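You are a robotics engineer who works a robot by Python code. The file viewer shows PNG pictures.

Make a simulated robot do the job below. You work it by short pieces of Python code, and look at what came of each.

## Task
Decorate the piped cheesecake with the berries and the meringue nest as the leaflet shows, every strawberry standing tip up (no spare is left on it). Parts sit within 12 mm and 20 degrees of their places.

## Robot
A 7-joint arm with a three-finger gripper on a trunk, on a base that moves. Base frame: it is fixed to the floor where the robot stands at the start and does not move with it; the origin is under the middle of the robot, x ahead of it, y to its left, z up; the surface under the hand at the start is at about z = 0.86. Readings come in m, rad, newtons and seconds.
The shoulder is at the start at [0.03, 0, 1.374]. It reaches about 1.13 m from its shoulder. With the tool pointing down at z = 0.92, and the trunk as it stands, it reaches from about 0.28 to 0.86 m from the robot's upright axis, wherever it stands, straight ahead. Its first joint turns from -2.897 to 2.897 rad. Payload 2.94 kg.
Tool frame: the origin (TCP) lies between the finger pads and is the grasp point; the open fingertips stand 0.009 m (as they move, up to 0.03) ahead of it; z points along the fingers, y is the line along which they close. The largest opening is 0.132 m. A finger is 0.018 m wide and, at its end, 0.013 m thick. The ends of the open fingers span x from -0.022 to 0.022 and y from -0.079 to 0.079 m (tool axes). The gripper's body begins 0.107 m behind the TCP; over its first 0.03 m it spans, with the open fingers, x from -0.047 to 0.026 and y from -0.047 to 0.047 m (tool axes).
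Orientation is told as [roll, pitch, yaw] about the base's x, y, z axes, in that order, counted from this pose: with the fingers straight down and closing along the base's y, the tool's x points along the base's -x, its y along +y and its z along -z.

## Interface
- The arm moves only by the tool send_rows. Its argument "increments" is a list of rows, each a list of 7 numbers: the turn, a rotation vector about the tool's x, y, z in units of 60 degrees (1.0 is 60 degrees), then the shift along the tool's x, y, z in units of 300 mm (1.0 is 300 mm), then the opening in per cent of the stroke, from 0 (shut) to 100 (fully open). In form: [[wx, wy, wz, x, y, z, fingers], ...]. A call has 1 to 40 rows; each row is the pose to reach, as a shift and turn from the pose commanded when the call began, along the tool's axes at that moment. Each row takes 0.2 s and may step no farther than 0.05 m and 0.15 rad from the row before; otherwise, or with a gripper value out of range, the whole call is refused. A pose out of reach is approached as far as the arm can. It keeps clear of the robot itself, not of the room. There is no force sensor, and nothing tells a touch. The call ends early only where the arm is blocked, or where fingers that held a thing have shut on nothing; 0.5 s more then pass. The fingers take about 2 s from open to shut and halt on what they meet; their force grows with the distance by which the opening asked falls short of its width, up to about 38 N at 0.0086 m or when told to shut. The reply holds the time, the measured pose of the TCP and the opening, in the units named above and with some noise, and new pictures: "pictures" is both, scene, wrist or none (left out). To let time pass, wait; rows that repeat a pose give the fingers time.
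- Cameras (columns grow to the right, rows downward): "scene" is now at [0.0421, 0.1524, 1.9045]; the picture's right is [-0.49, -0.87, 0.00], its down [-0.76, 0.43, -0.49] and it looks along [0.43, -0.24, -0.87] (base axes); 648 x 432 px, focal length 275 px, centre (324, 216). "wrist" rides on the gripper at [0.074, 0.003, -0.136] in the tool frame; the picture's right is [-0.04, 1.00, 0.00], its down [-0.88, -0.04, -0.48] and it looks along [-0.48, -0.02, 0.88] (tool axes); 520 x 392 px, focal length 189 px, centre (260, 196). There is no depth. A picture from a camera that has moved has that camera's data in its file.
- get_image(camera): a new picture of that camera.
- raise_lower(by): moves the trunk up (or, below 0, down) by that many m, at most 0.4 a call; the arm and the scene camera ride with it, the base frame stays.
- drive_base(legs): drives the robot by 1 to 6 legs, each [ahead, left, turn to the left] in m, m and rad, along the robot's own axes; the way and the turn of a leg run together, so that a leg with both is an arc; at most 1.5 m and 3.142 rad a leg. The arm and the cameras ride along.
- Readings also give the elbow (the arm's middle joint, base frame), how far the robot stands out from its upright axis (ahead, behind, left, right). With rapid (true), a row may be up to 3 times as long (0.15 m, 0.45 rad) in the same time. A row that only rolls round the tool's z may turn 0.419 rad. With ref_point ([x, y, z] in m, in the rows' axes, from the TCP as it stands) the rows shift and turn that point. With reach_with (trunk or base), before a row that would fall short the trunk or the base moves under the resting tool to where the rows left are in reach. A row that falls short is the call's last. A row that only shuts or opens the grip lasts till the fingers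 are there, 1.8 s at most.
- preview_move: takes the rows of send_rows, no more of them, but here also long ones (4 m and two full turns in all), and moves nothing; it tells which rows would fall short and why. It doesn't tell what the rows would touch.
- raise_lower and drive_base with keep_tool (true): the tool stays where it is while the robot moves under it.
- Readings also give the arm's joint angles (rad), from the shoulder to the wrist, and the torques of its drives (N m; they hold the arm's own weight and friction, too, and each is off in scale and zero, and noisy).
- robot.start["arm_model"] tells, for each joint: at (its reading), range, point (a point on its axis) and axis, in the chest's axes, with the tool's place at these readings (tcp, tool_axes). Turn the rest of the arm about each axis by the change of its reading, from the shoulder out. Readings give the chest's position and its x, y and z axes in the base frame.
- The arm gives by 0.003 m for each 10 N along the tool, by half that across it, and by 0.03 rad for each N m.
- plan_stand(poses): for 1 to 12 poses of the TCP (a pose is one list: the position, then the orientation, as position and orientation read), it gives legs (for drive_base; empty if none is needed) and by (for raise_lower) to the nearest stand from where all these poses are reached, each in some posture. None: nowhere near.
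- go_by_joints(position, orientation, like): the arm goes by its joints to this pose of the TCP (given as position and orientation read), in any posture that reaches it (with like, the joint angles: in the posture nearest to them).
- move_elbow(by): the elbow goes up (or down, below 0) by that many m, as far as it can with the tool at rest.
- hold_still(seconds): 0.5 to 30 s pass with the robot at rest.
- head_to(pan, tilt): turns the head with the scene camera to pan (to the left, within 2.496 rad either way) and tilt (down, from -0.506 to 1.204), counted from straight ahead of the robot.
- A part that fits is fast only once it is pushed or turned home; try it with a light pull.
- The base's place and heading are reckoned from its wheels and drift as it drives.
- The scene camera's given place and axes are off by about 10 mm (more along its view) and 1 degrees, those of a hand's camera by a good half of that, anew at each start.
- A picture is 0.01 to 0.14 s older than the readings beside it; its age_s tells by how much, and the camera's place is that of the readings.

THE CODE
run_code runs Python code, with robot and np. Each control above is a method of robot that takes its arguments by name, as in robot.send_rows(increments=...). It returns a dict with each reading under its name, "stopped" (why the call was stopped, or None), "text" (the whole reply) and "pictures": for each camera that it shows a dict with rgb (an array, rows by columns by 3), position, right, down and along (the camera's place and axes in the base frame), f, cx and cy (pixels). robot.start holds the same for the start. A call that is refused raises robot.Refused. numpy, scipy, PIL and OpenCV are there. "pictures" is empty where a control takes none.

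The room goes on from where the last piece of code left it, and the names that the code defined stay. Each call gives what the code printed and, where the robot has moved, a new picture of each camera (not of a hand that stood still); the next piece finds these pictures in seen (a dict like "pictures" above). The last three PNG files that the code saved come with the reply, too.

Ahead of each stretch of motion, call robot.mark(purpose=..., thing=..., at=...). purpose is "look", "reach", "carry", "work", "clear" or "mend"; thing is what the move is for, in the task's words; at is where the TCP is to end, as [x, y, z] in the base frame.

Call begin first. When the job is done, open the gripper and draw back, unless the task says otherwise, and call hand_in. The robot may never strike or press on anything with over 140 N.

Request:
begin()

```text
The code runs in /workdir/runs/start0.
clock: 0.0
position: [0.4991, -0.1971, 1.1166]
orientation: [0.0, 0.002, 0.0]
opening: 0.1316
joint angles: [0.401, 0.225, 0.618, 1.723, 0.002, 0.574, -0.403]
joint torques: [-0.46, -24.65, -21.04, -9.73, 0.17, -0.03, 0.0]
elbow: [0.2567, -0.094, 1.7122]
trunk travel left (down, up): [-0.438, 0.102]
robot x, y, heading: [0.0001, -0.0004, -0.001]
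stands out: [0.564, 0.27, 0.271, 0.286]
chest position: [0.0054, -0.0012, 1.3726]
chest axes: [[1.0, 0.0, -0.0042], [0.0, 1.0, 0.0006], [0.0042, -0.0006, 1.0]]
head pan, tilt: [-0.517, 1.052]
at 0 s; pictures: scene, wrist
```

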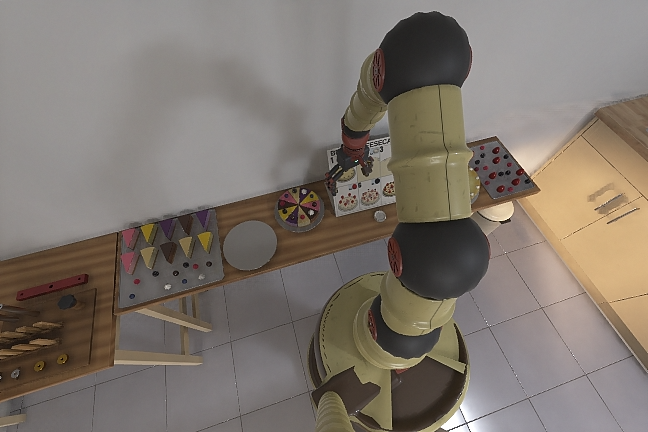

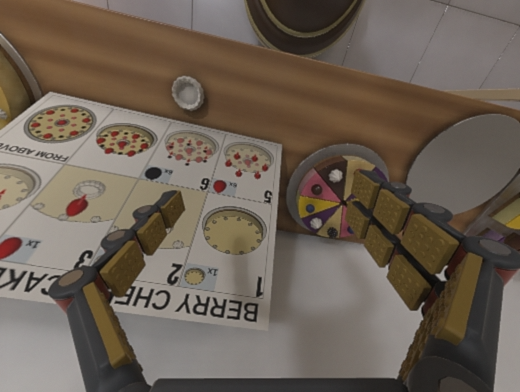

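```python
from PIL import Image
import cv2, json
s=robot.start
for k,v in s.items():
    if k not in('pictures',): print(k,v)
for c,p in s['pictures'].items():
    print(c,{k:v for k,v in p.items() if k!='rgb'})
def save(p,name,box=None,z=3,rot=0):
    im=Image.fromarray(np.asarray(p['rgb'] if isinstance(p,dict) else p).astype(np.uint8))
    if box: im=im.crop(box)
    im=im.resize((int(im.width*z),int(im.height*z)),Image.BICUBIC)
    if rot: im=im.rotate(rot,expand=True)
    im.save(name)
save(s['pictures']['scene'],'a.png',(300,110,560,250),5)
save(s['pictures']['wrist'],'b.png',(0,60,300,340),4,180)
```

```text
stopped None
text clock: 0.0
position: [0.4991, -0.1971, 1.1166]
orientation: [0.0, 0.002, 0.0]
opening: 0.1316
joint angles: [0.401, 0.225, 0.618, 1.723, 0.002, 0.574, -0.403]
joint torques: [-0.46, -24.65, -21.04, -9.73, 0.17, -0.03, 0.0]
elbow: [0.2567, -0.094, 1.7122]
trunk travel left (down, up): [-0.438, 0.102]
robot x, y, heading: [0.0001, -0.0004, -0.001]
stands out: [0.564, 0.27, 0.271, 0.286]
chest position: [0.0054, -0.0012, 1.3726]
chest axes: [[1.0, 0.0, -0.0042], [0.0, 1.0, 0.0006], [0.0042, -0.0006, 1.0]]
head pan, tilt: [-0.517, 1.052]
clock 0.0
position [0.4991, -0.1971, 1.1166]
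orientation [0.0, 0.002, 0.0]
opening 0.1316
joint angles [0.401, 0.225, 0.618, 1.723, 0.002, 0.574, -0.403]
joint torques [-0.46, -24.65, -21.04, -9.73, 0.17, -0.03, 0.0]
elbow [0.2567, -0.094, 1.7122]
trunk travel left (down, up) [-0.438, 0.102]
robot x, y, heading [0.0001, -0.0004, -0.001]
stands out [0.564, 0.27, 0.271, 0.286]
chest position [0.0054, -0.0012, 1.3726]
chest axes [[1.0, 0.0, -0.0042], [0.0, 1.0, 0.0006], [0.0042, -0.0006, 1.0]]
head pan, tilt [-0.517, 1.052]
arm_model {'at': [0.40125, 0.22515, 0.6175, 1.72194, 0.00209, 0.57439, -0.40282], 'range': [[-2.86234, 2.86234], [-1.46608, 2.05949], [-0.45379, 1.65806], [0.03491, 2.56563], [-2.86234, 2.86234], [-2.00713, 2.00713], [-3.00197, 3.00197]], 'point': [[0.025, 0.0007, -0.1768], [0.0243, 0.0008, 0.0012], [0.0693, -0.0185, 0.2193], [0.2479, -0.0944, 0.3379], [0.3467, -0.1362, 0.2504], [0.4887, -0.1962, 0.0158], [0.4892, -0.1962, -0.0542]], 'axis': [[0.0042, -0.0006, -1.0], [0.3905, 0.9206, 0.0011], [0.3905, 0.9206, 0.0011], [0.3905, 0.9206, 0.0011], [0.5058, -0.2136, -0.8358], [0.3921, 0.9199, 0.0022], [0.0072, -0.0007, -1.0]], 'slides': [False, False, False, False, False, False, False], 'tcp': [0.4906, -0.1964, -0.2522], 'tool_axes': [[-1.0, 0.0, -0.0072], [0.0, 1.0, -0.0007], [0.0072, -0.0007, -1.0]]}
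scene {'position': array([0.0421, 0.1524, 1.9045]), 'right': array([-0.494 , -0.8695,  0.0015]), 'down': array([-0.7573,  0.4293, -0.4922]), 'along': array([ 0.4273, -0.2443, -0.8705]), 'f': 275.4, 'cx': 324.0, 'cy': 216.0, 'age_s': 0.034}
wrist {'position': array([ 0.4259, -0.1951,  1.2531]), 'right': array([4.370e-02, 9.991e-01, 6.000e-04]), 'down': array([ 0.8793, -0.0387,  0.4746]), 'along': array([ 0.4742, -0.0202, -0.8802]), 'f': 188.9, 'cx': 260.0, 'cy': 196.0, 'age_s': 0.043}
at 0 s; pictures: a.png, b.png
```

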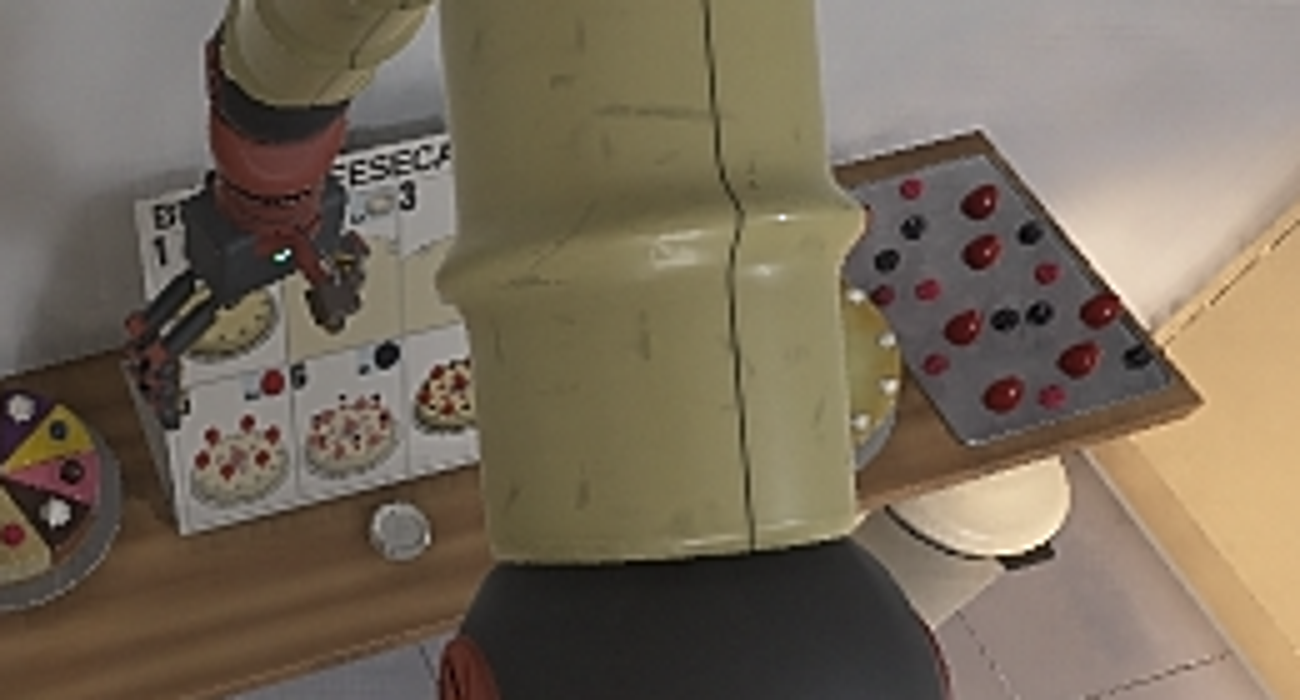

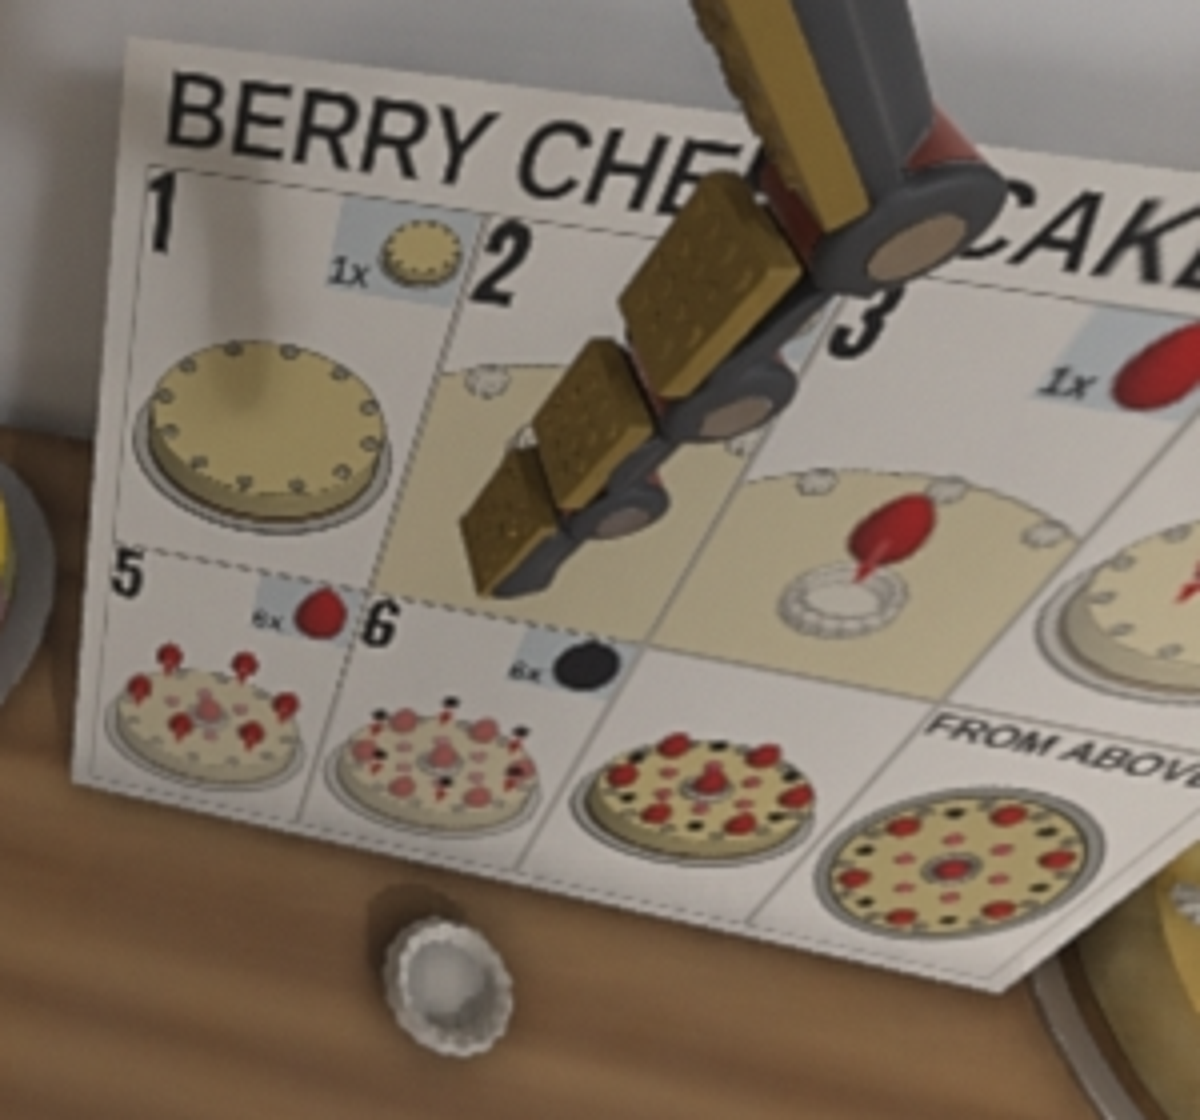

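```python
np.set_printoptions(precision=4,suppress=True)
def ray(p,u,v):
    d=np.array(p['along'])+np.array(p['right'])*(u-p['cx'])/p['f']+np.array(p['down'])*(v-p['cy'])/p['f']
    return np.array(p['position']),d/np.linalg.norm(d)
def onz(p,u,v,z):
    o,d=ray(p,u,v); return o+d*(z-o[2])/d[2]
def proj(p,X):
    d=np.array(X)-p['position']; a=d@p['along']
    return np.stack([p['cx']+p['f']*(d@p['right'])/a,p['cy']+p['f']*(d@p['down'])/a],-1)
def tri(obs):
    A=np.zeros((3,3));b=np.zeros(3)
    for p,u,v in obs:
        o,d=ray(p,u,v);M=np.eye(3)-np.outer(d,d);A+=M;b+=M@o
    X=np.linalg.solve(A,b)
    return X,[np.round(proj(p,X)-[u,v],1) for p,u,v in obs]
S0=s['pictures']['scene'];W0=s['pictures']['wrist']
for n,(u,v) in dict(nest=(380,216),c1=(540,190),c2=(496,136),e1=(388,238),e2=(224,284),b1=(320,181),tray1=(493,198),tray2=(534,187),tray3=(497,141),cakeR=(480,183),leafBL=(336,217),leafTL=(327,150),pie=(299,208)).items():
    print(n,onz(S0,u,v,0.86))
print(tri([(S0,380,216),(W0,188,92)]))
print('leaf BL',tri([(S0,336.4,216.8),(W0,282,144.5)]))
print('leaf TL',tri([(S0,327,150),(W0,268,330)]))
print('leaf BR',onz(W0,50,92,0.86))
print('cake',onz(W0,40,90,0.86),onz(W0,0,35,0.86))
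```

```text
nest [ 0.4344 -0.3531  0.86  ]
c1 [ 0.1834 -1.0748  0.86  ]
c2 [ 0.5291 -1.1587  0.86  ]
e1 [ 0.3315 -0.3208  0.86  ]
e2 [0.4837 0.3391 0.86  ]
b1 [ 0.7282 -0.2176  0.86  ]
tray1 [ 0.2587 -0.8528  0.86  ]
tray2 [ 0.2086 -1.0646  0.86  ]
tray3 [ 0.5011 -1.1362  0.86  ]
cakeR [ 0.349  -0.8632  0.86  ]
leafBL [ 0.5247 -0.1837  0.86  ]
leafTL [ 0.8796 -0.3426  0.86  ]
pie [ 0.6448 -0.0645  0.86  ]
(array([ 0.4149, -0.3158,  0.9173]), [array([-2.2,  0.6]), array([-6.3, -2. ])])
leaf BL (array([ 0.4992, -0.1628,  0.9253]), [array([-1. , -0.7]), array([-1.3, -2.6])])
leaf TL (array([ 0.6437, -0.2001,  1.1493]), [array([-0.7,  1.3]), array([-3.7,  4.2])])
leaf BR [ 0.4058 -0.577   0.86  ]
cake [ 0.4019 -0.5933  0.86  ] [ 0.3233 -0.6117  0.86  ]
at 0 s; pictures: none, as the robot has not moved
```

```python
def grab(cam,n=4):
    ims=[];ps=[]
    for i in range(n):
        r=robot.get_image(camera=cam);p=r['pictures'][cam];ims.append(np.asarray(p['rgb']).astype(float));ps.append(p)
    q=dict(p);q['rgb']=np.mean(ims,0)
    for k in('position','right','down','along'):
        q[k]=np.mean([np.array(x[k]) for x in ps],0)
    q['r']={k:v for k,v in r.items() if k not in('pictures',)}
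    return q
W0=grab('wrist',8);S0=grab('scene',8)
print(W0['r'])
save(W0,'a.png',(0,80,130,170),9,180)
save(S0,'b.png',None,2)
save(W0,'c.png',None,2.5)
for n,(u,v) in dict(bin=(495,212),cab1=(519,200),cab2=(648,372),leg=(186,362)).items(): print(n,onz(S0,u,v,0),onz(S0,u,v,0.3))
```

```text
{'stopped': None, 'text': 'taken', 'taken': ''}
bin [ 0.3326 -1.5931  0.    ] [ 0.2869 -1.3181  0.3   ]
cab1 [ 0.3173 -1.8519 -0.    ] [ 0.274  -1.5362  0.3   ]
cab2 [-0.9252 -1.5472 -0.    ] [-0.7728 -1.2795  0.3   ]
leg [0.5019 0.8572 0.    ] [0.4295 0.7462 0.3   ]
at 0 s; pictures: a.png, b.png, c.png
```

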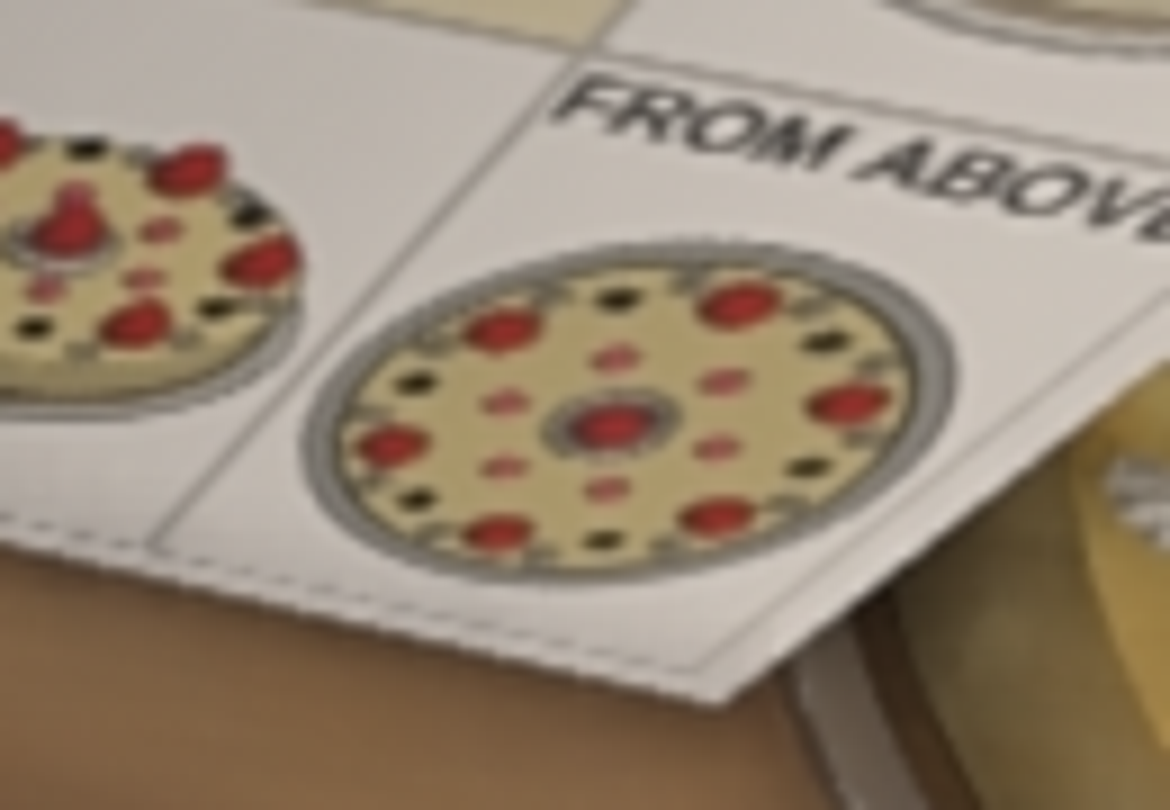

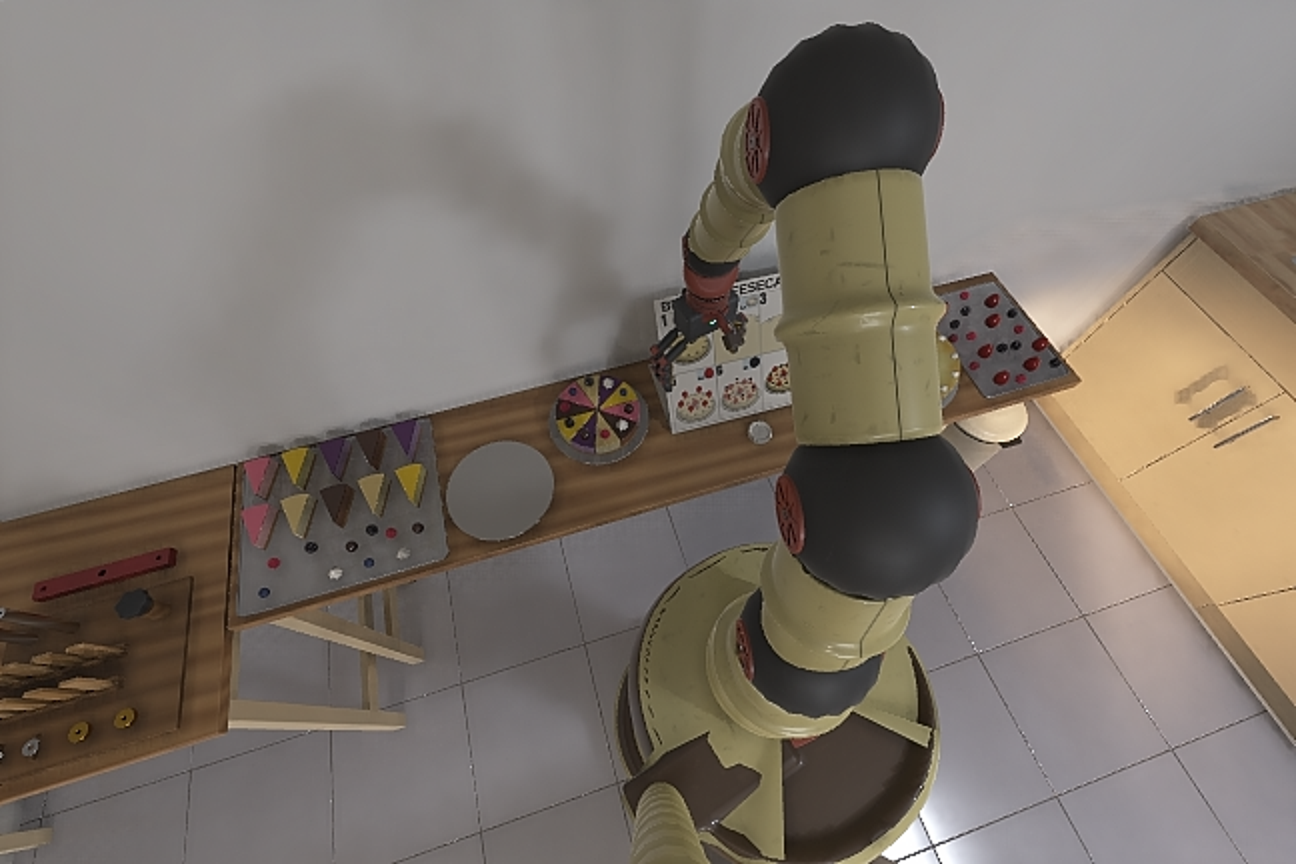

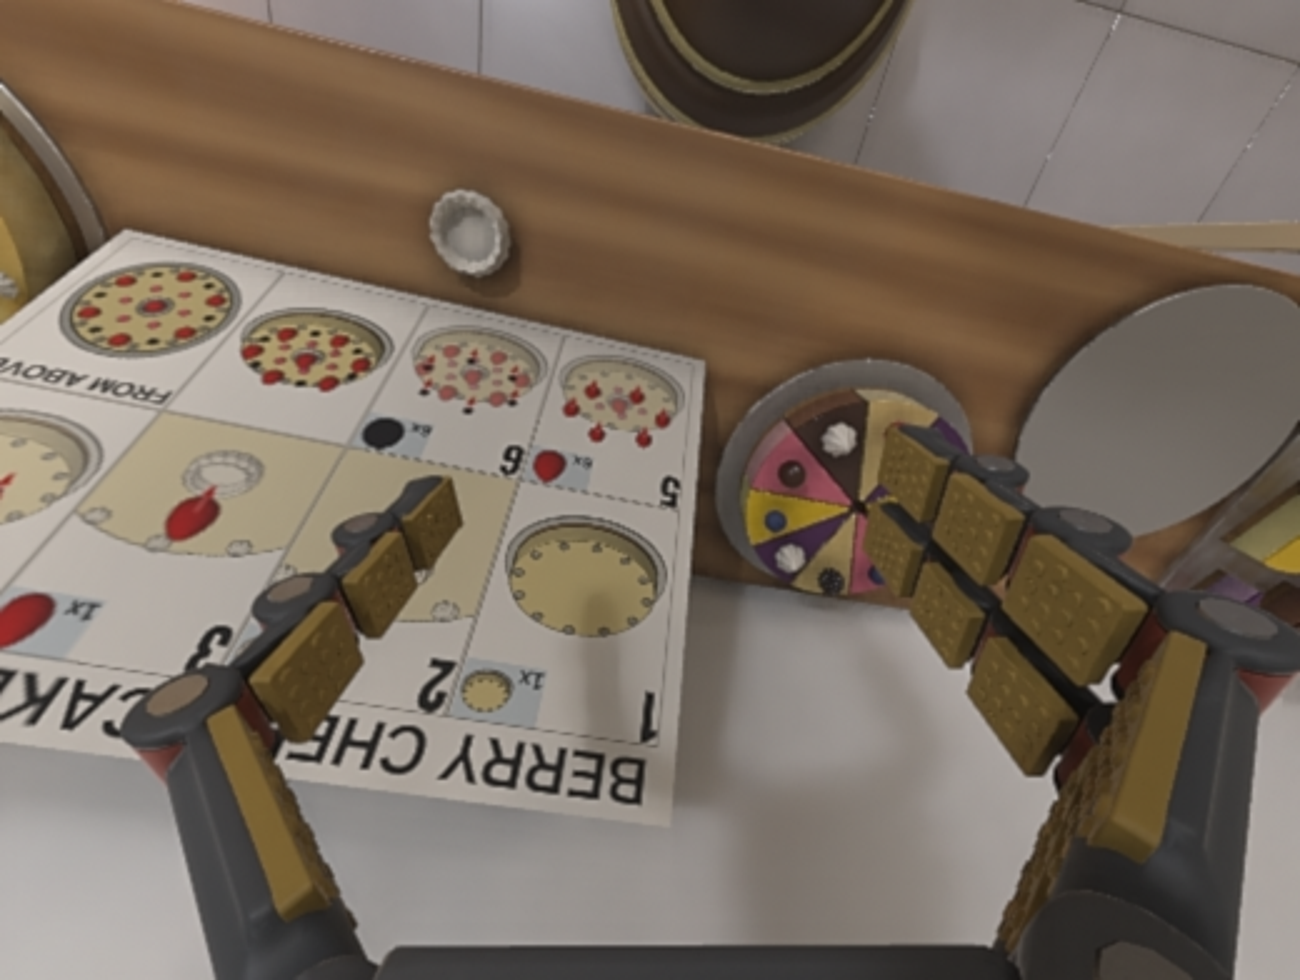

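```python
from scipy.spatial.transform import Rotation as Rot
from scipy.interpolate import CubicSpline, PchipInterpolator
R0=np.diag([-1.,1,-1])
def Rof(o): return Rot.from_euler('xyz',o).as_matrix()@R0
cmd=dict(p=np.array(s['position']),R=Rof(s['orientation']),g=100.,yaw=0.)
last=s
STROKE=0.132
def pct(w): return float(np.clip(w/STROKE*100,0,100))
def rows_for(P,Rs,G):
    rows=[]
    for p,R,g in zip(P,Rs,G):
        w=Rot.from_matrix(cmd['R'].T@R).as_rotvec()/np.radians(60)
        d=cmd['R'].T@(p-cmd['p'])/0.3
        rows.append([*map(float,w),*map(float,d),float(g)])
    return rows
def path(pts,blend=0.03):
    # polyline with rounded corners, densely sampled
    pts=[np.array(p,float) for p in pts];out=[pts[0]]
    for i in range(1,len(pts)-1):
        a,b,c=pts[i-1],pts[i],pts[i+1]
        la,lc=np.linalg.norm(a-b),np.linalg.norm(c-b)
        if la<1e-6 or lc<1e-6: continue
        A=b+(a-b)/la*min(blend,la*0.45);C=b+(c-b)/lc*min(blend,lc*0.45)
        for t in np.linspace(0,1,12): out.append((1-t)**2*A+2*t*(1-t)*b+t*t*C)
    out.append(pts[-1]);out=np.array(out)
    L=np.r_[0,np.cumsum(np.linalg.norm(np.diff(out,axis=0),axis=1))]
    return out,L
def plan(pts,yaw=None,w=None,v=0.036,R=None,blend=0.03,rs=(0,1),gs=(0,0.7),nmin=3):
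    R1=R if R is not None else (cmd['R'] if yaw is None else Rof([0,0,yaw]))
    g1=cmd['g'] if w is None else pct(w)
    Q,L=path([cmd['p']]+list(pts),blend)
    rv=Rot.from_matrix(cmd['R'].T@R1).as_rotvec()
    ease=lambda t:0.5*(t*t*(3-2*t))+0.5*t
    for n in range(nmin,41):
        t=np.arange(1,n+1)/n;u=t*t*(3-2*t)
        P=np.stack([np.interp(u*L[-1],L,Q[:,k]) for k in range(3)],1)
        ur=ease(np.clip((t-rs[0])/(rs[1]-rs[0]),0,1))
        ug=np.clip((t-gs[0])/(gs[1]-gs[0]),0,1)
        if np.diff(np.r_[0,u]).max()*L[-1]<=v and np.diff(np.r_[0,ur]).max()*np.linalg.norm(rv)<=0.145: break
    Rs=[cmd['R']@Rot.from_rotvec(rv*x).as_matrix() for x in ur]
    G=cmd['g']+(g1-cmd['g'])*ug
    return P,Rs,G
def run(P,Rs,G,quiet=False):
    global last
    r=robot.send_rows(increments=rows_for(P,Rs,G));last=r
    cmd.update(p=np.array(P[-1]),R=Rs[-1],g=float(G[-1]))
    e=np.array(r['position'])-cmd['p']
    if r['stopped'] or np.linalg.norm(e)>0.006:
        print('!!',r['text'])
    if not quiet: print('t',r['clock'],'n',len(P),'pos',r['position'],'err',np.round(e*1000,1),'ori',r['orientation'],'open',r['opening'],'j',r['joint angles'])
    return r
def go(pts,**k): return run(*plan(pts,**k))
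def grip(w,n=1): return run([cmd['p']]*n,[cmd['R']]*n,[pct(w)]*n)
views={}
def view(name,n=4):
    q=grab('wrist',n);q['tcp']=np.array(last['position']);q['ori']=np.array(last['orientation']);q['open']=last['opening'];q['cmd']=dict(cmd);views[name]=q;return q
W0=view('w0',6)
Rt=Rof(s['orientation'])
print(Rt.T@(W0['position']-s['position']),[Rt.T@W0[k] for k in('right','down','along')])
N=onz(W0,187.5,93,0.875);print(N)
YS=np.radians(-12)
robot.mark(purpose='reach',thing='meringue nest',at=[float(N[0]),float(N[1]),0.895])
go([[N[0],N[1],1.04]],yaw=YS,w=0.085)
W1=view('w1');save(W1,'a.png',None,2.5,180)
```

```text
[ 0.0735  0.002  -0.1364] [array([-0.0437,  0.9991, -0.0007]), array([-0.8783, -0.0387, -0.4764]), array([-0.476 , -0.0202,  0.8792])]
[ 0.4186 -0.3221  0.875 ]
t 2.7 n 7 pos [0.4189, -0.3199, 1.0398] err [ 0.3  2.2 -0.2] ori [0.005, 0.0, -0.206] open 0.0849 j [0.691, 0.337, 0.688, 1.679, 0.012, 0.436, -0.496]
at 3 s; pictures: scene, wrist, a.png
```

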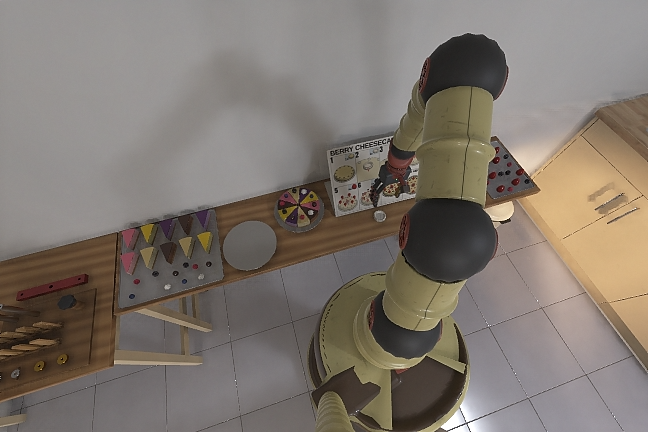

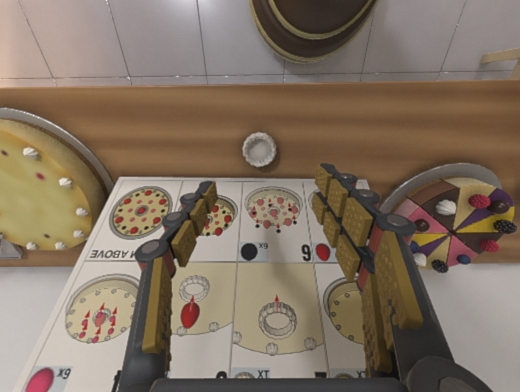

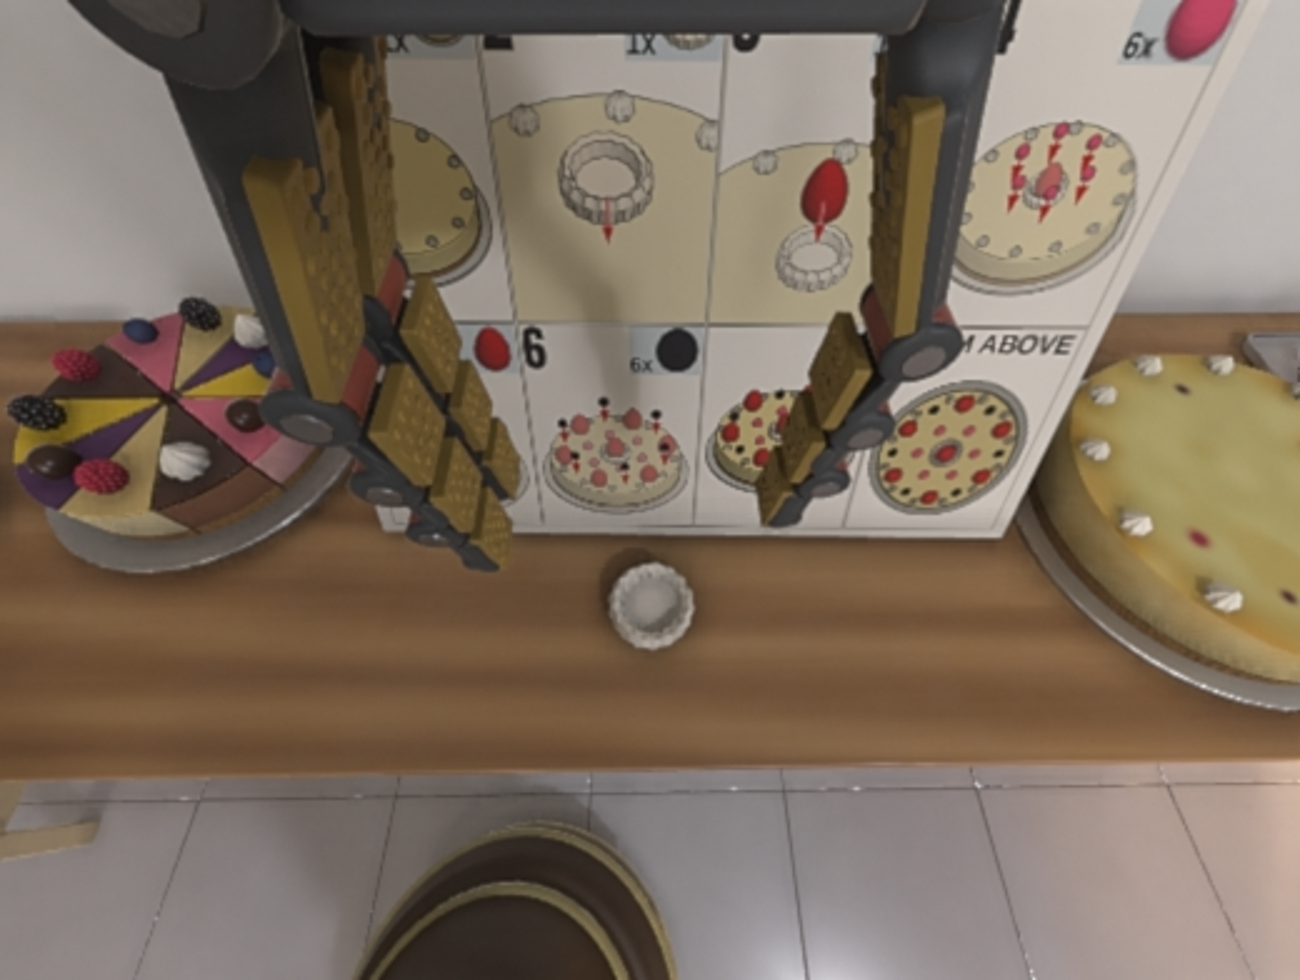

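```python
W1=view('w1',8)
def zoom(p,name,box,z,marks=None,grid=10):
    a=np.asarray(p['rgb']).astype(np.uint8)
    x0,y0,x1,y1=box
    M=np.array([[z,0,-x0*z],[0,z,-y0*z]],float)
    im=cv2.warpAffine(a,M,(int((x1-x0)*z),int((y1-y0)*z)),flags=cv2.INTER_CUBIC)
    if grid:
        for x in range(int(np.ceil(x0/grid))*grid,x1,grid):
            cv2.line(im,(int((x-x0)*z),0),(int((x-x0)*z),8),(0,255,255),1);cv2.putText(im,str(x),(int((x-x0)*z)+2,20),0,0.35,(0,255,255),1)
        for y in range(int(np.ceil(y0/grid))*grid,y1,grid):
            cv2.line(im,(0,int((y-y0)*z)),(8,int((y-y0)*z)),(0,255,255),1);cv2.putText(im,str(y),(10,int((y-y0)*z)+4),0,0.35,(0,255,255),1)
    if marks is not None:
        for m in marks:
            col=(0,255,0) if len(m)<3 else m[2]
            cv2.circle(im,(int(round((m[0]-x0)*z)),int(round((m[1]-y0)*z))),2,col,-1)
    if name: Image.fromarray(im).save(name)
    return im
zoom(W1,'a.png',(100,170,190,250),12)
a=zoom(W1,None,(230,120,290,180),10);b=zoom(W0,None,(160,65,220,125),10)
Image.fromarray(np.hstack([a,b])).save('b.png')
zoom(W1,'c.png',(170,150,380,270),6)
```

```text
at 3 s; pictures: a.png, b.png, c.png
```

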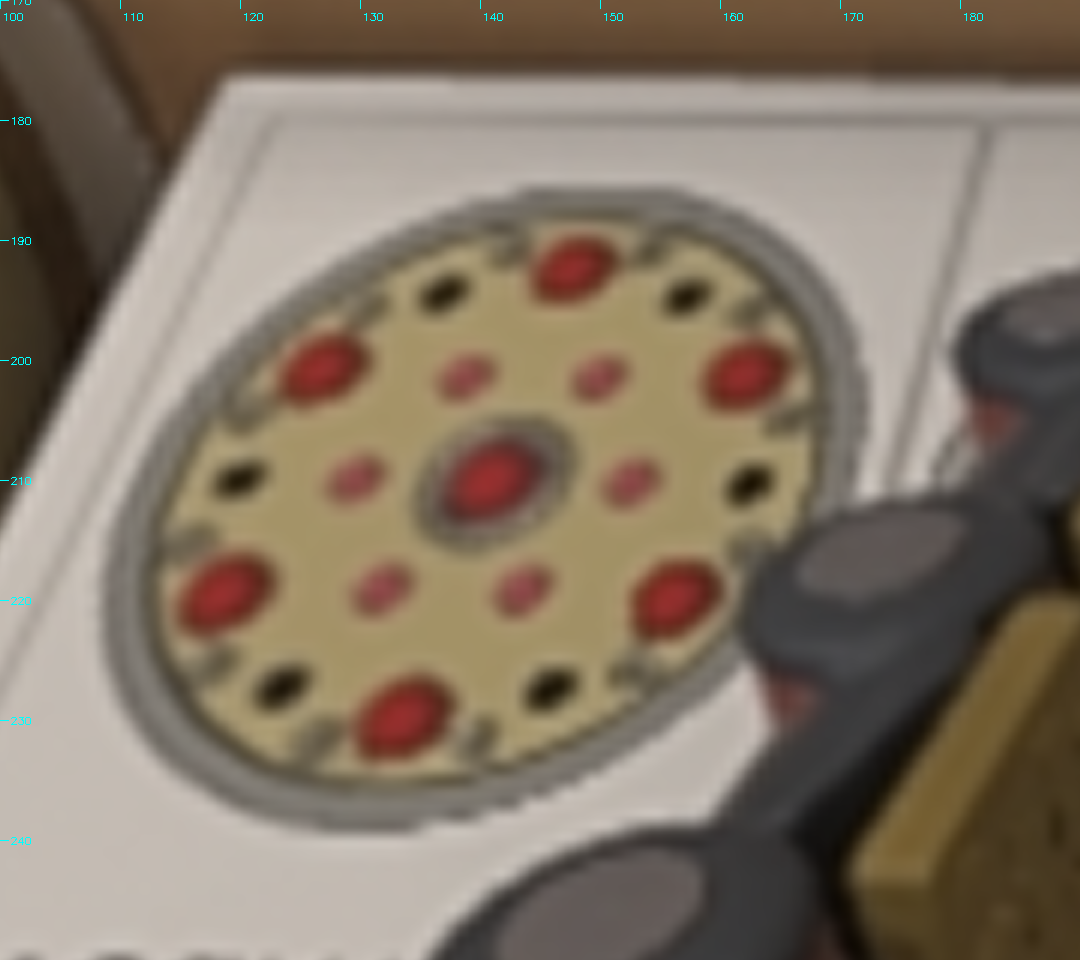

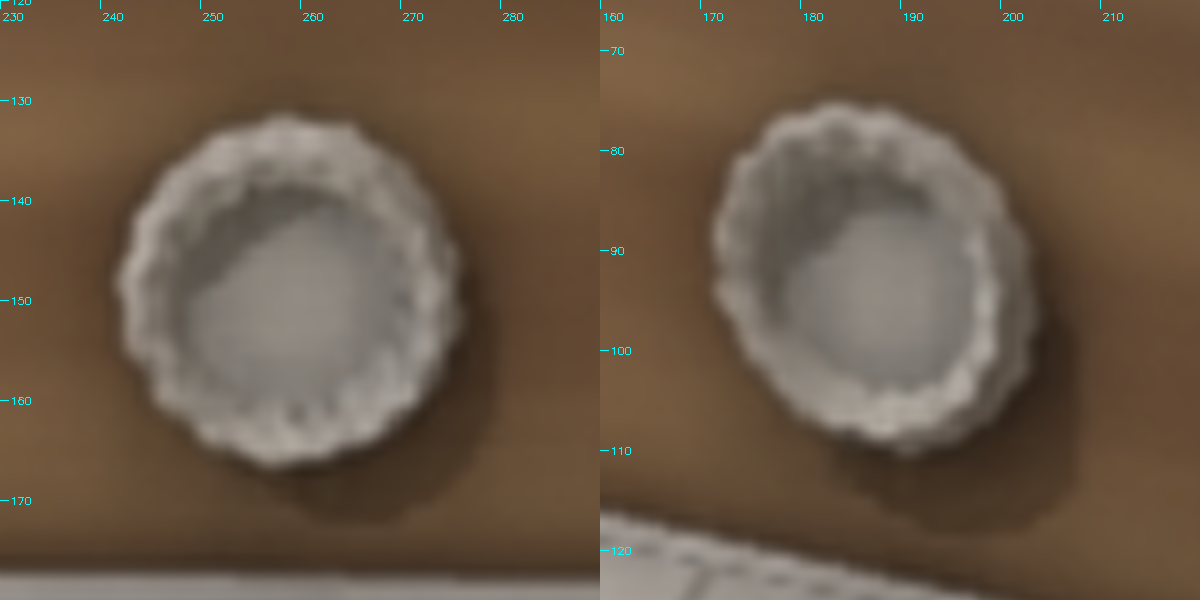

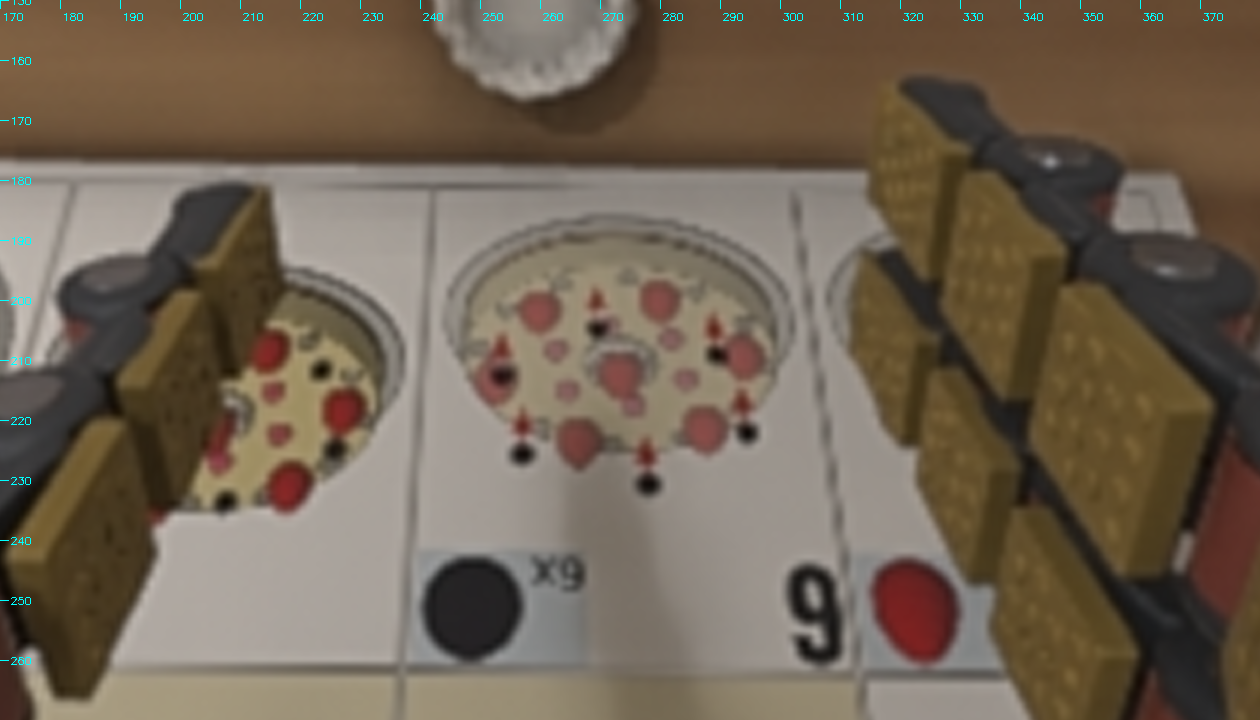

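```python
f12=lambda L:np.array(L,float)/12+[100,170]
st=f12([(573,268),(746,375),(675,598),(403,716),(225,594),(323,370)])
bl=f12([(686,297),(749,485),(551,689),(282,686),(239,479),(443,293)])
ra=f12([(599,379),(631,482),(523,591),(382,590),(356,479),(465,378)])
cr=f12([(648,252),(752,313),(786,418),(750,548),(634,674),(477,739),(317,740),(213,665),(193,545),(243,413),(366,309),(510,250)])
ce=f12([(494,481)])
an=np.radians(np.arange(6)*60)
H,_=cv2.findHomography(np.vstack([st,ce]),np.vstack([np.c_[np.cos(an),np.sin(an)],[[0,0]]]))
def pol(x):
    y=cv2.perspectiveTransform(x[None],H)[0];return np.c_[np.hypot(*y.T),np.degrees(np.arctan2(y[:,1],y[:,0]))]
for n,x in dict(st=st,bl=bl,ra=ra,cr=cr,ce=ce,cake=f12([(600,213),(380,783),(155,580),(823,400)]),plate=f12([(610,185),(370,831),(102,590),(866,400)])).items(): print(n,pol(x).T)
T=np.array([[300,0,450],[0,300,450],[0,0,1.]])
Image.fromarray(cv2.warpPerspective(W1['rgb'].astype(np.uint8),T@H,(900,900),flags=cv2.INTER_CUBIC)).save('a.png')
print('nest rim',tri([(W1,258.5,149),(W0,185.5,92.2)]))
print('nest floor',tri([(W1,259,149.5),(W0,188,93.3)]))
print('leaf BR',tri([(W1,118.6,176.2),(W0,50,91.3)]))
print('leaf BL',tri([(W1,365.6,178.8),(W0,281.8,143.7)]))
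print('fig c',tri([(W1,141.2,210.1),(W0,130-612/9-0.5,170-425/9-0.5)]))
zoom(W0,'b.png',(150,155,400,260),5)
zoom(W1,'c.png',(0,100,130,280),6)
```

```text
st [[   1.0039    0.9959    1.0038    0.9966    1.0032    0.9965]
 [  -0.1909   60.1056  119.8589 -179.766  -120.1035  -59.901 ]]
bl [[   1.0056    1.0173    1.0209    1.0148    1.0088    1.0087]
 [  30.4544   90.3651  149.6963 -150.2659  -90.1909  -29.8806]]
ra [[   0.5439    0.5468    0.551     0.5496    0.5457    0.5422]
 [  30.0869   89.8511  149.9614 -150.6724  -89.7837  -30.1387]]
cr [[   1.1238    1.1292    1.1209    1.1349    1.1499    1.1266    1.1336
     1.1287    1.1147    1.1481    1.1216    1.1297]
 [  14.6969   45.4435   74.5597  104.4299  135.2657  164.3357 -165.1468
  -135.0511 -105.3587  -75.0655  -45.0055  -15.173 ]]
ce [[ 0.0035]
 [97.5467]]
cake [[   1.2814    1.2613    1.2448    1.2663]
 [   1.0132  179.7829 -111.045    72.3806]]
plate [[   1.4254    1.4464    1.4357    1.4332]
 [   0.8135  178.6289 -110.0334   74.4026]]
nest rim (array([ 0.4183, -0.3199,  0.8929]), [array([ 0.3, -0.6]), array([-0.4,  0.5])])
nest floor (array([ 0.4205, -0.3192,  0.8854]), [array([ 0.6, -1.1]), array([-0.7,  0.9])])
leaf BR (array([ 0.4064, -0.5534,  0.8858]), [array([ 0.9, -0.6]), array([-1.1,  0.3])])
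leaf BL (array([ 0.5137, -0.1576,  0.8828]), [array([ 0.7, -1. ]), array([-0.7,  0.8])])
fig c (array([ 0.4512, -0.5064,  0.94  ]), [array([ 0.6, -0.5]), array([-0.8,  0.2])])
at 3 s; pictures: a.png, b.png, c.png
```

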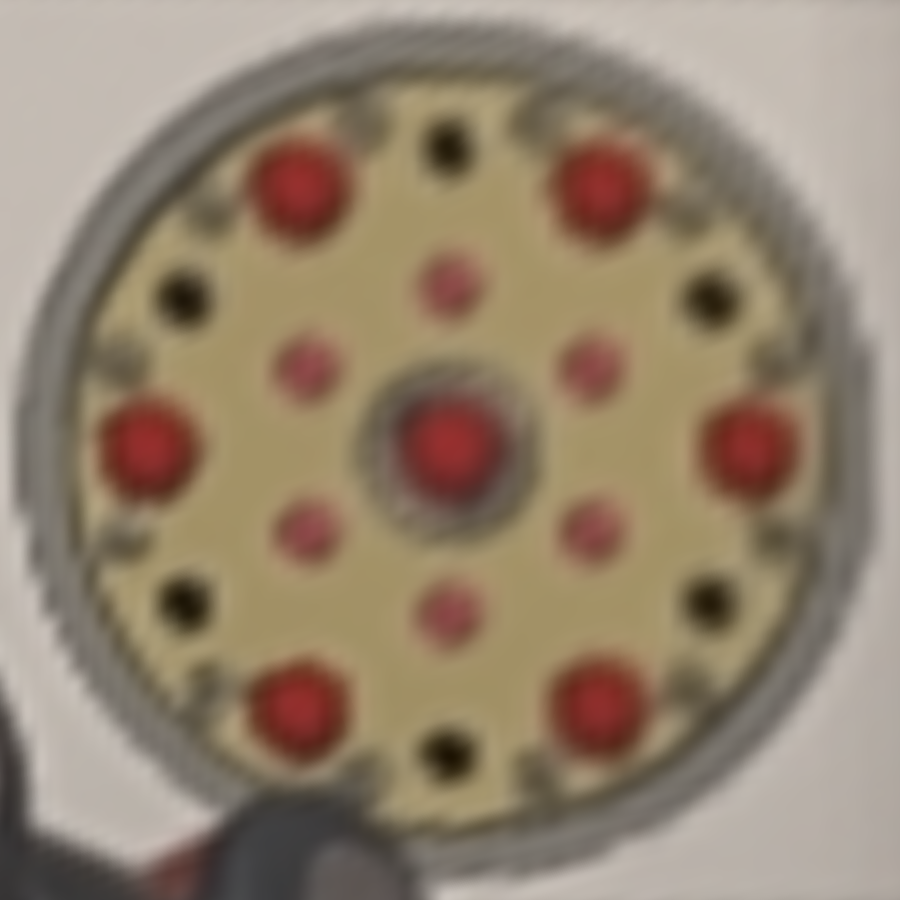

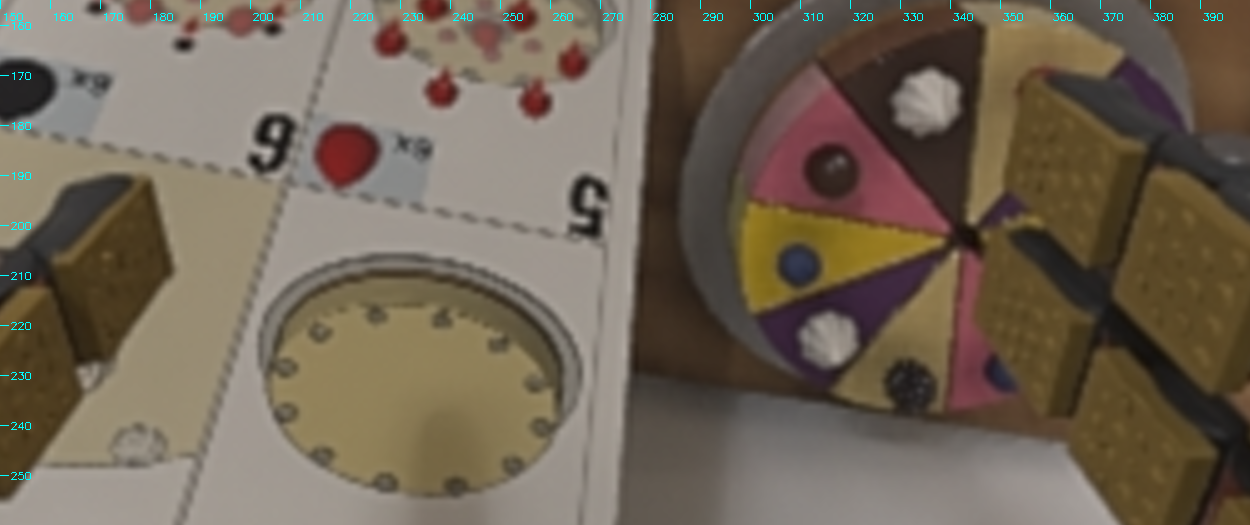

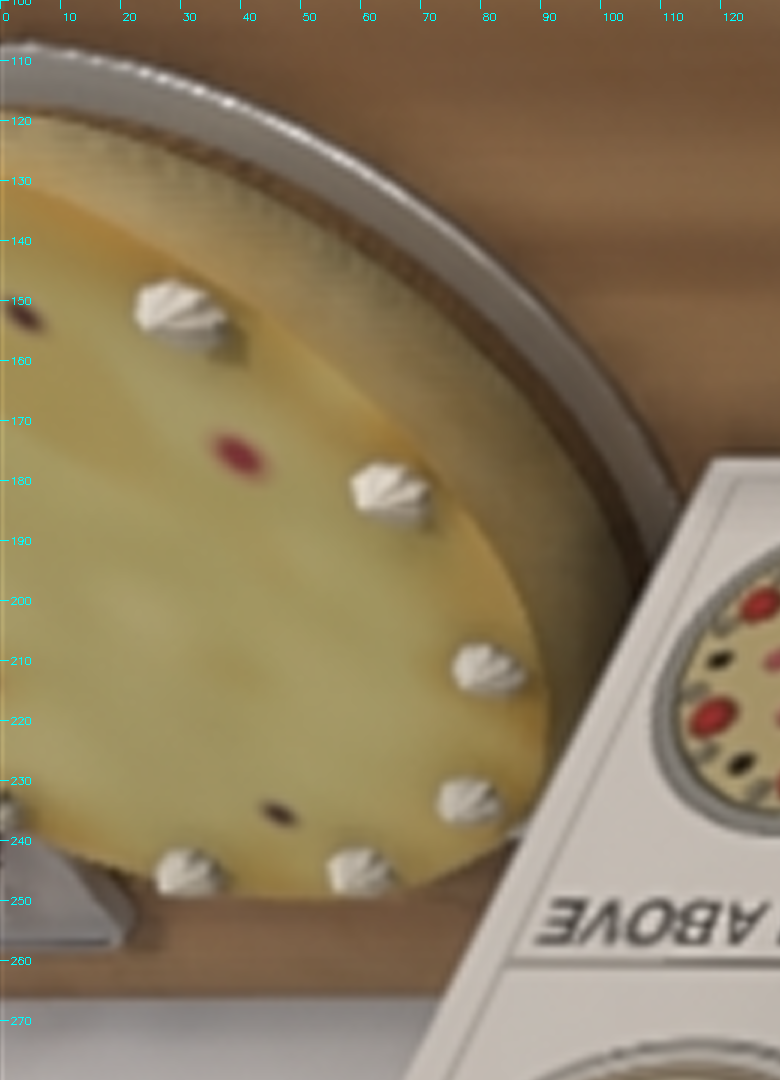

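```python
from scipy.optimize import least_squares
ps=[robot.get_image(camera='wrist')['pictures']['wrist'] for i in range(6)]
print(np.std([p['position'] for p in ps],0),np.std([p['along'] for p in ps],0))
def camR(p): return np.stack([p['right'],p['down'],p['along']],1)
for q in (W0,W1):
    Rt=Rof(q['ori']);print(Rt.T@(q['position']-q['tcp']),(Rt.T@camR(q)).T.ravel())
def gray(p): return cv2.cvtColor(p['rgb'].astype(np.uint8),cv2.COLOR_RGB2GRAY)
def match_plane(A,B,Hm,mask,n=150,win=15):
    # Hm maps A->B
    ga=gray(A);gb=cv2.warpPerspective(gray(B),Hm,ga.shape[::-1],flags=cv2.INTER_CUBIC|cv2.WARP_INVERSE_MAP)
    def nrm(g):
        g=g.astype(np.float32);m=cv2.GaussianBlur(g,(0,0),6);return np.clip(128+150*(g-m)/(m+10),0,255).astype(np.uint8)
    ga,gb=nrm(ga),nrm(gb)
    pa=cv2.goodFeaturesToTrack(ga,n,0.03,8,mask=mask)
    pb,stt,er=cv2.calcOpticalFlowPyrLK(ga,gb,pa,None,winSize=(win,win),maxLevel=1)
    out=[]
    for a,b,ok in zip(pa[:,0],pb[:,0],stt[:,0]):
        if not ok: continue
        x=cv2.getRectSubPix(ga,(win,win),tuple(map(float,a))).astype(float).ravel();y=cv2.getRectSubPix(gb,(win,win),tuple(map(float,b))).astype(float).ravel()
        if y.std()>1 and np.corrcoef(x,y)[0,1]>0.9:
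            out.append((a,cv2.perspectiveTransform(b[None,None].astype(float),Hm)[0,0]))
    return out
pa=np.array([(118.6,176.2),(365.6,178.8),(141.2,210.1),(248.7,251.3),(322.5,251.7),(190,315.5)]);pb=np.array([(50,91.3),(281.8,143.7),(61.5,122.3),(152.7,173),(219.3,185.7),(76.5,206.5)])
Hm,_=cv2.findHomography(pa,pb)
mask=np.zeros((392,520),np.uint8);cv2.fillPoly(mask,[np.array([(116,172),(368,174),(420,390),(20,390)])],255)
M01=match_plane(W1,W0,Hm,mask);print(len(M01))
a=np.array([m[0] for m in M01]);b=np.array([m[1] for m in M01])
Hm,inl=cv2.findHomography(a,b,cv2.RANSAC,3.0)
M01=match_plane(W1,W0,Hm,mask);print(len(M01))
a=np.array([m[0] for m in M01],float);b=np.array([m[1] for m in M01])
def und(x,k,c=(259.5,195.5)):
    y=(x-c)/188.9;return y*(1+k*(y**2).sum(1,keepdims=True))*188.9
for k in(-0.02,0,0.02,0.04,0.06,0.08,0.1):
    Hh,_=cv2.findHomography(und(a,k),und(b,k));e=cv2.perspectiveTransform(und(a,k)[None],Hh)[0]-und(b,k);print(k,np.sqrt((e**2).mean()),np.median(np.abs(e)))
zoom(W1,'a.png',(0,0,520,392),2,marks=a,grid=0)
```

```text
[0. 0. 0.] [0. 0. 0.]
[ 0.0735  0.002  -0.1364] [-0.0437  0.9991 -0.0007 -0.8783 -0.0387 -0.4764 -0.476  -0.0202  0.8792]
[ 0.0727  0.004  -0.1362] [-0.0439  0.999  -0.0004 -0.8782 -0.0389 -0.4768 -0.4763 -0.0206  0.8791]
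45
46
-0.02 0.10828178533615851 0.07111996120914488
0 0.0925998622429031 0.049224416774393376
0.02 0.12090014579948533 0.05279906822179914
0.04 0.17562271727161086 0.08889883470571291
0.06 0.24577303158507724 0.13466380005878165
0.08 0.32870596111741773 0.18084145226934467
0.1 0.4238490206539334 0.24959300743388724
at 3 s; pictures: a.png
```

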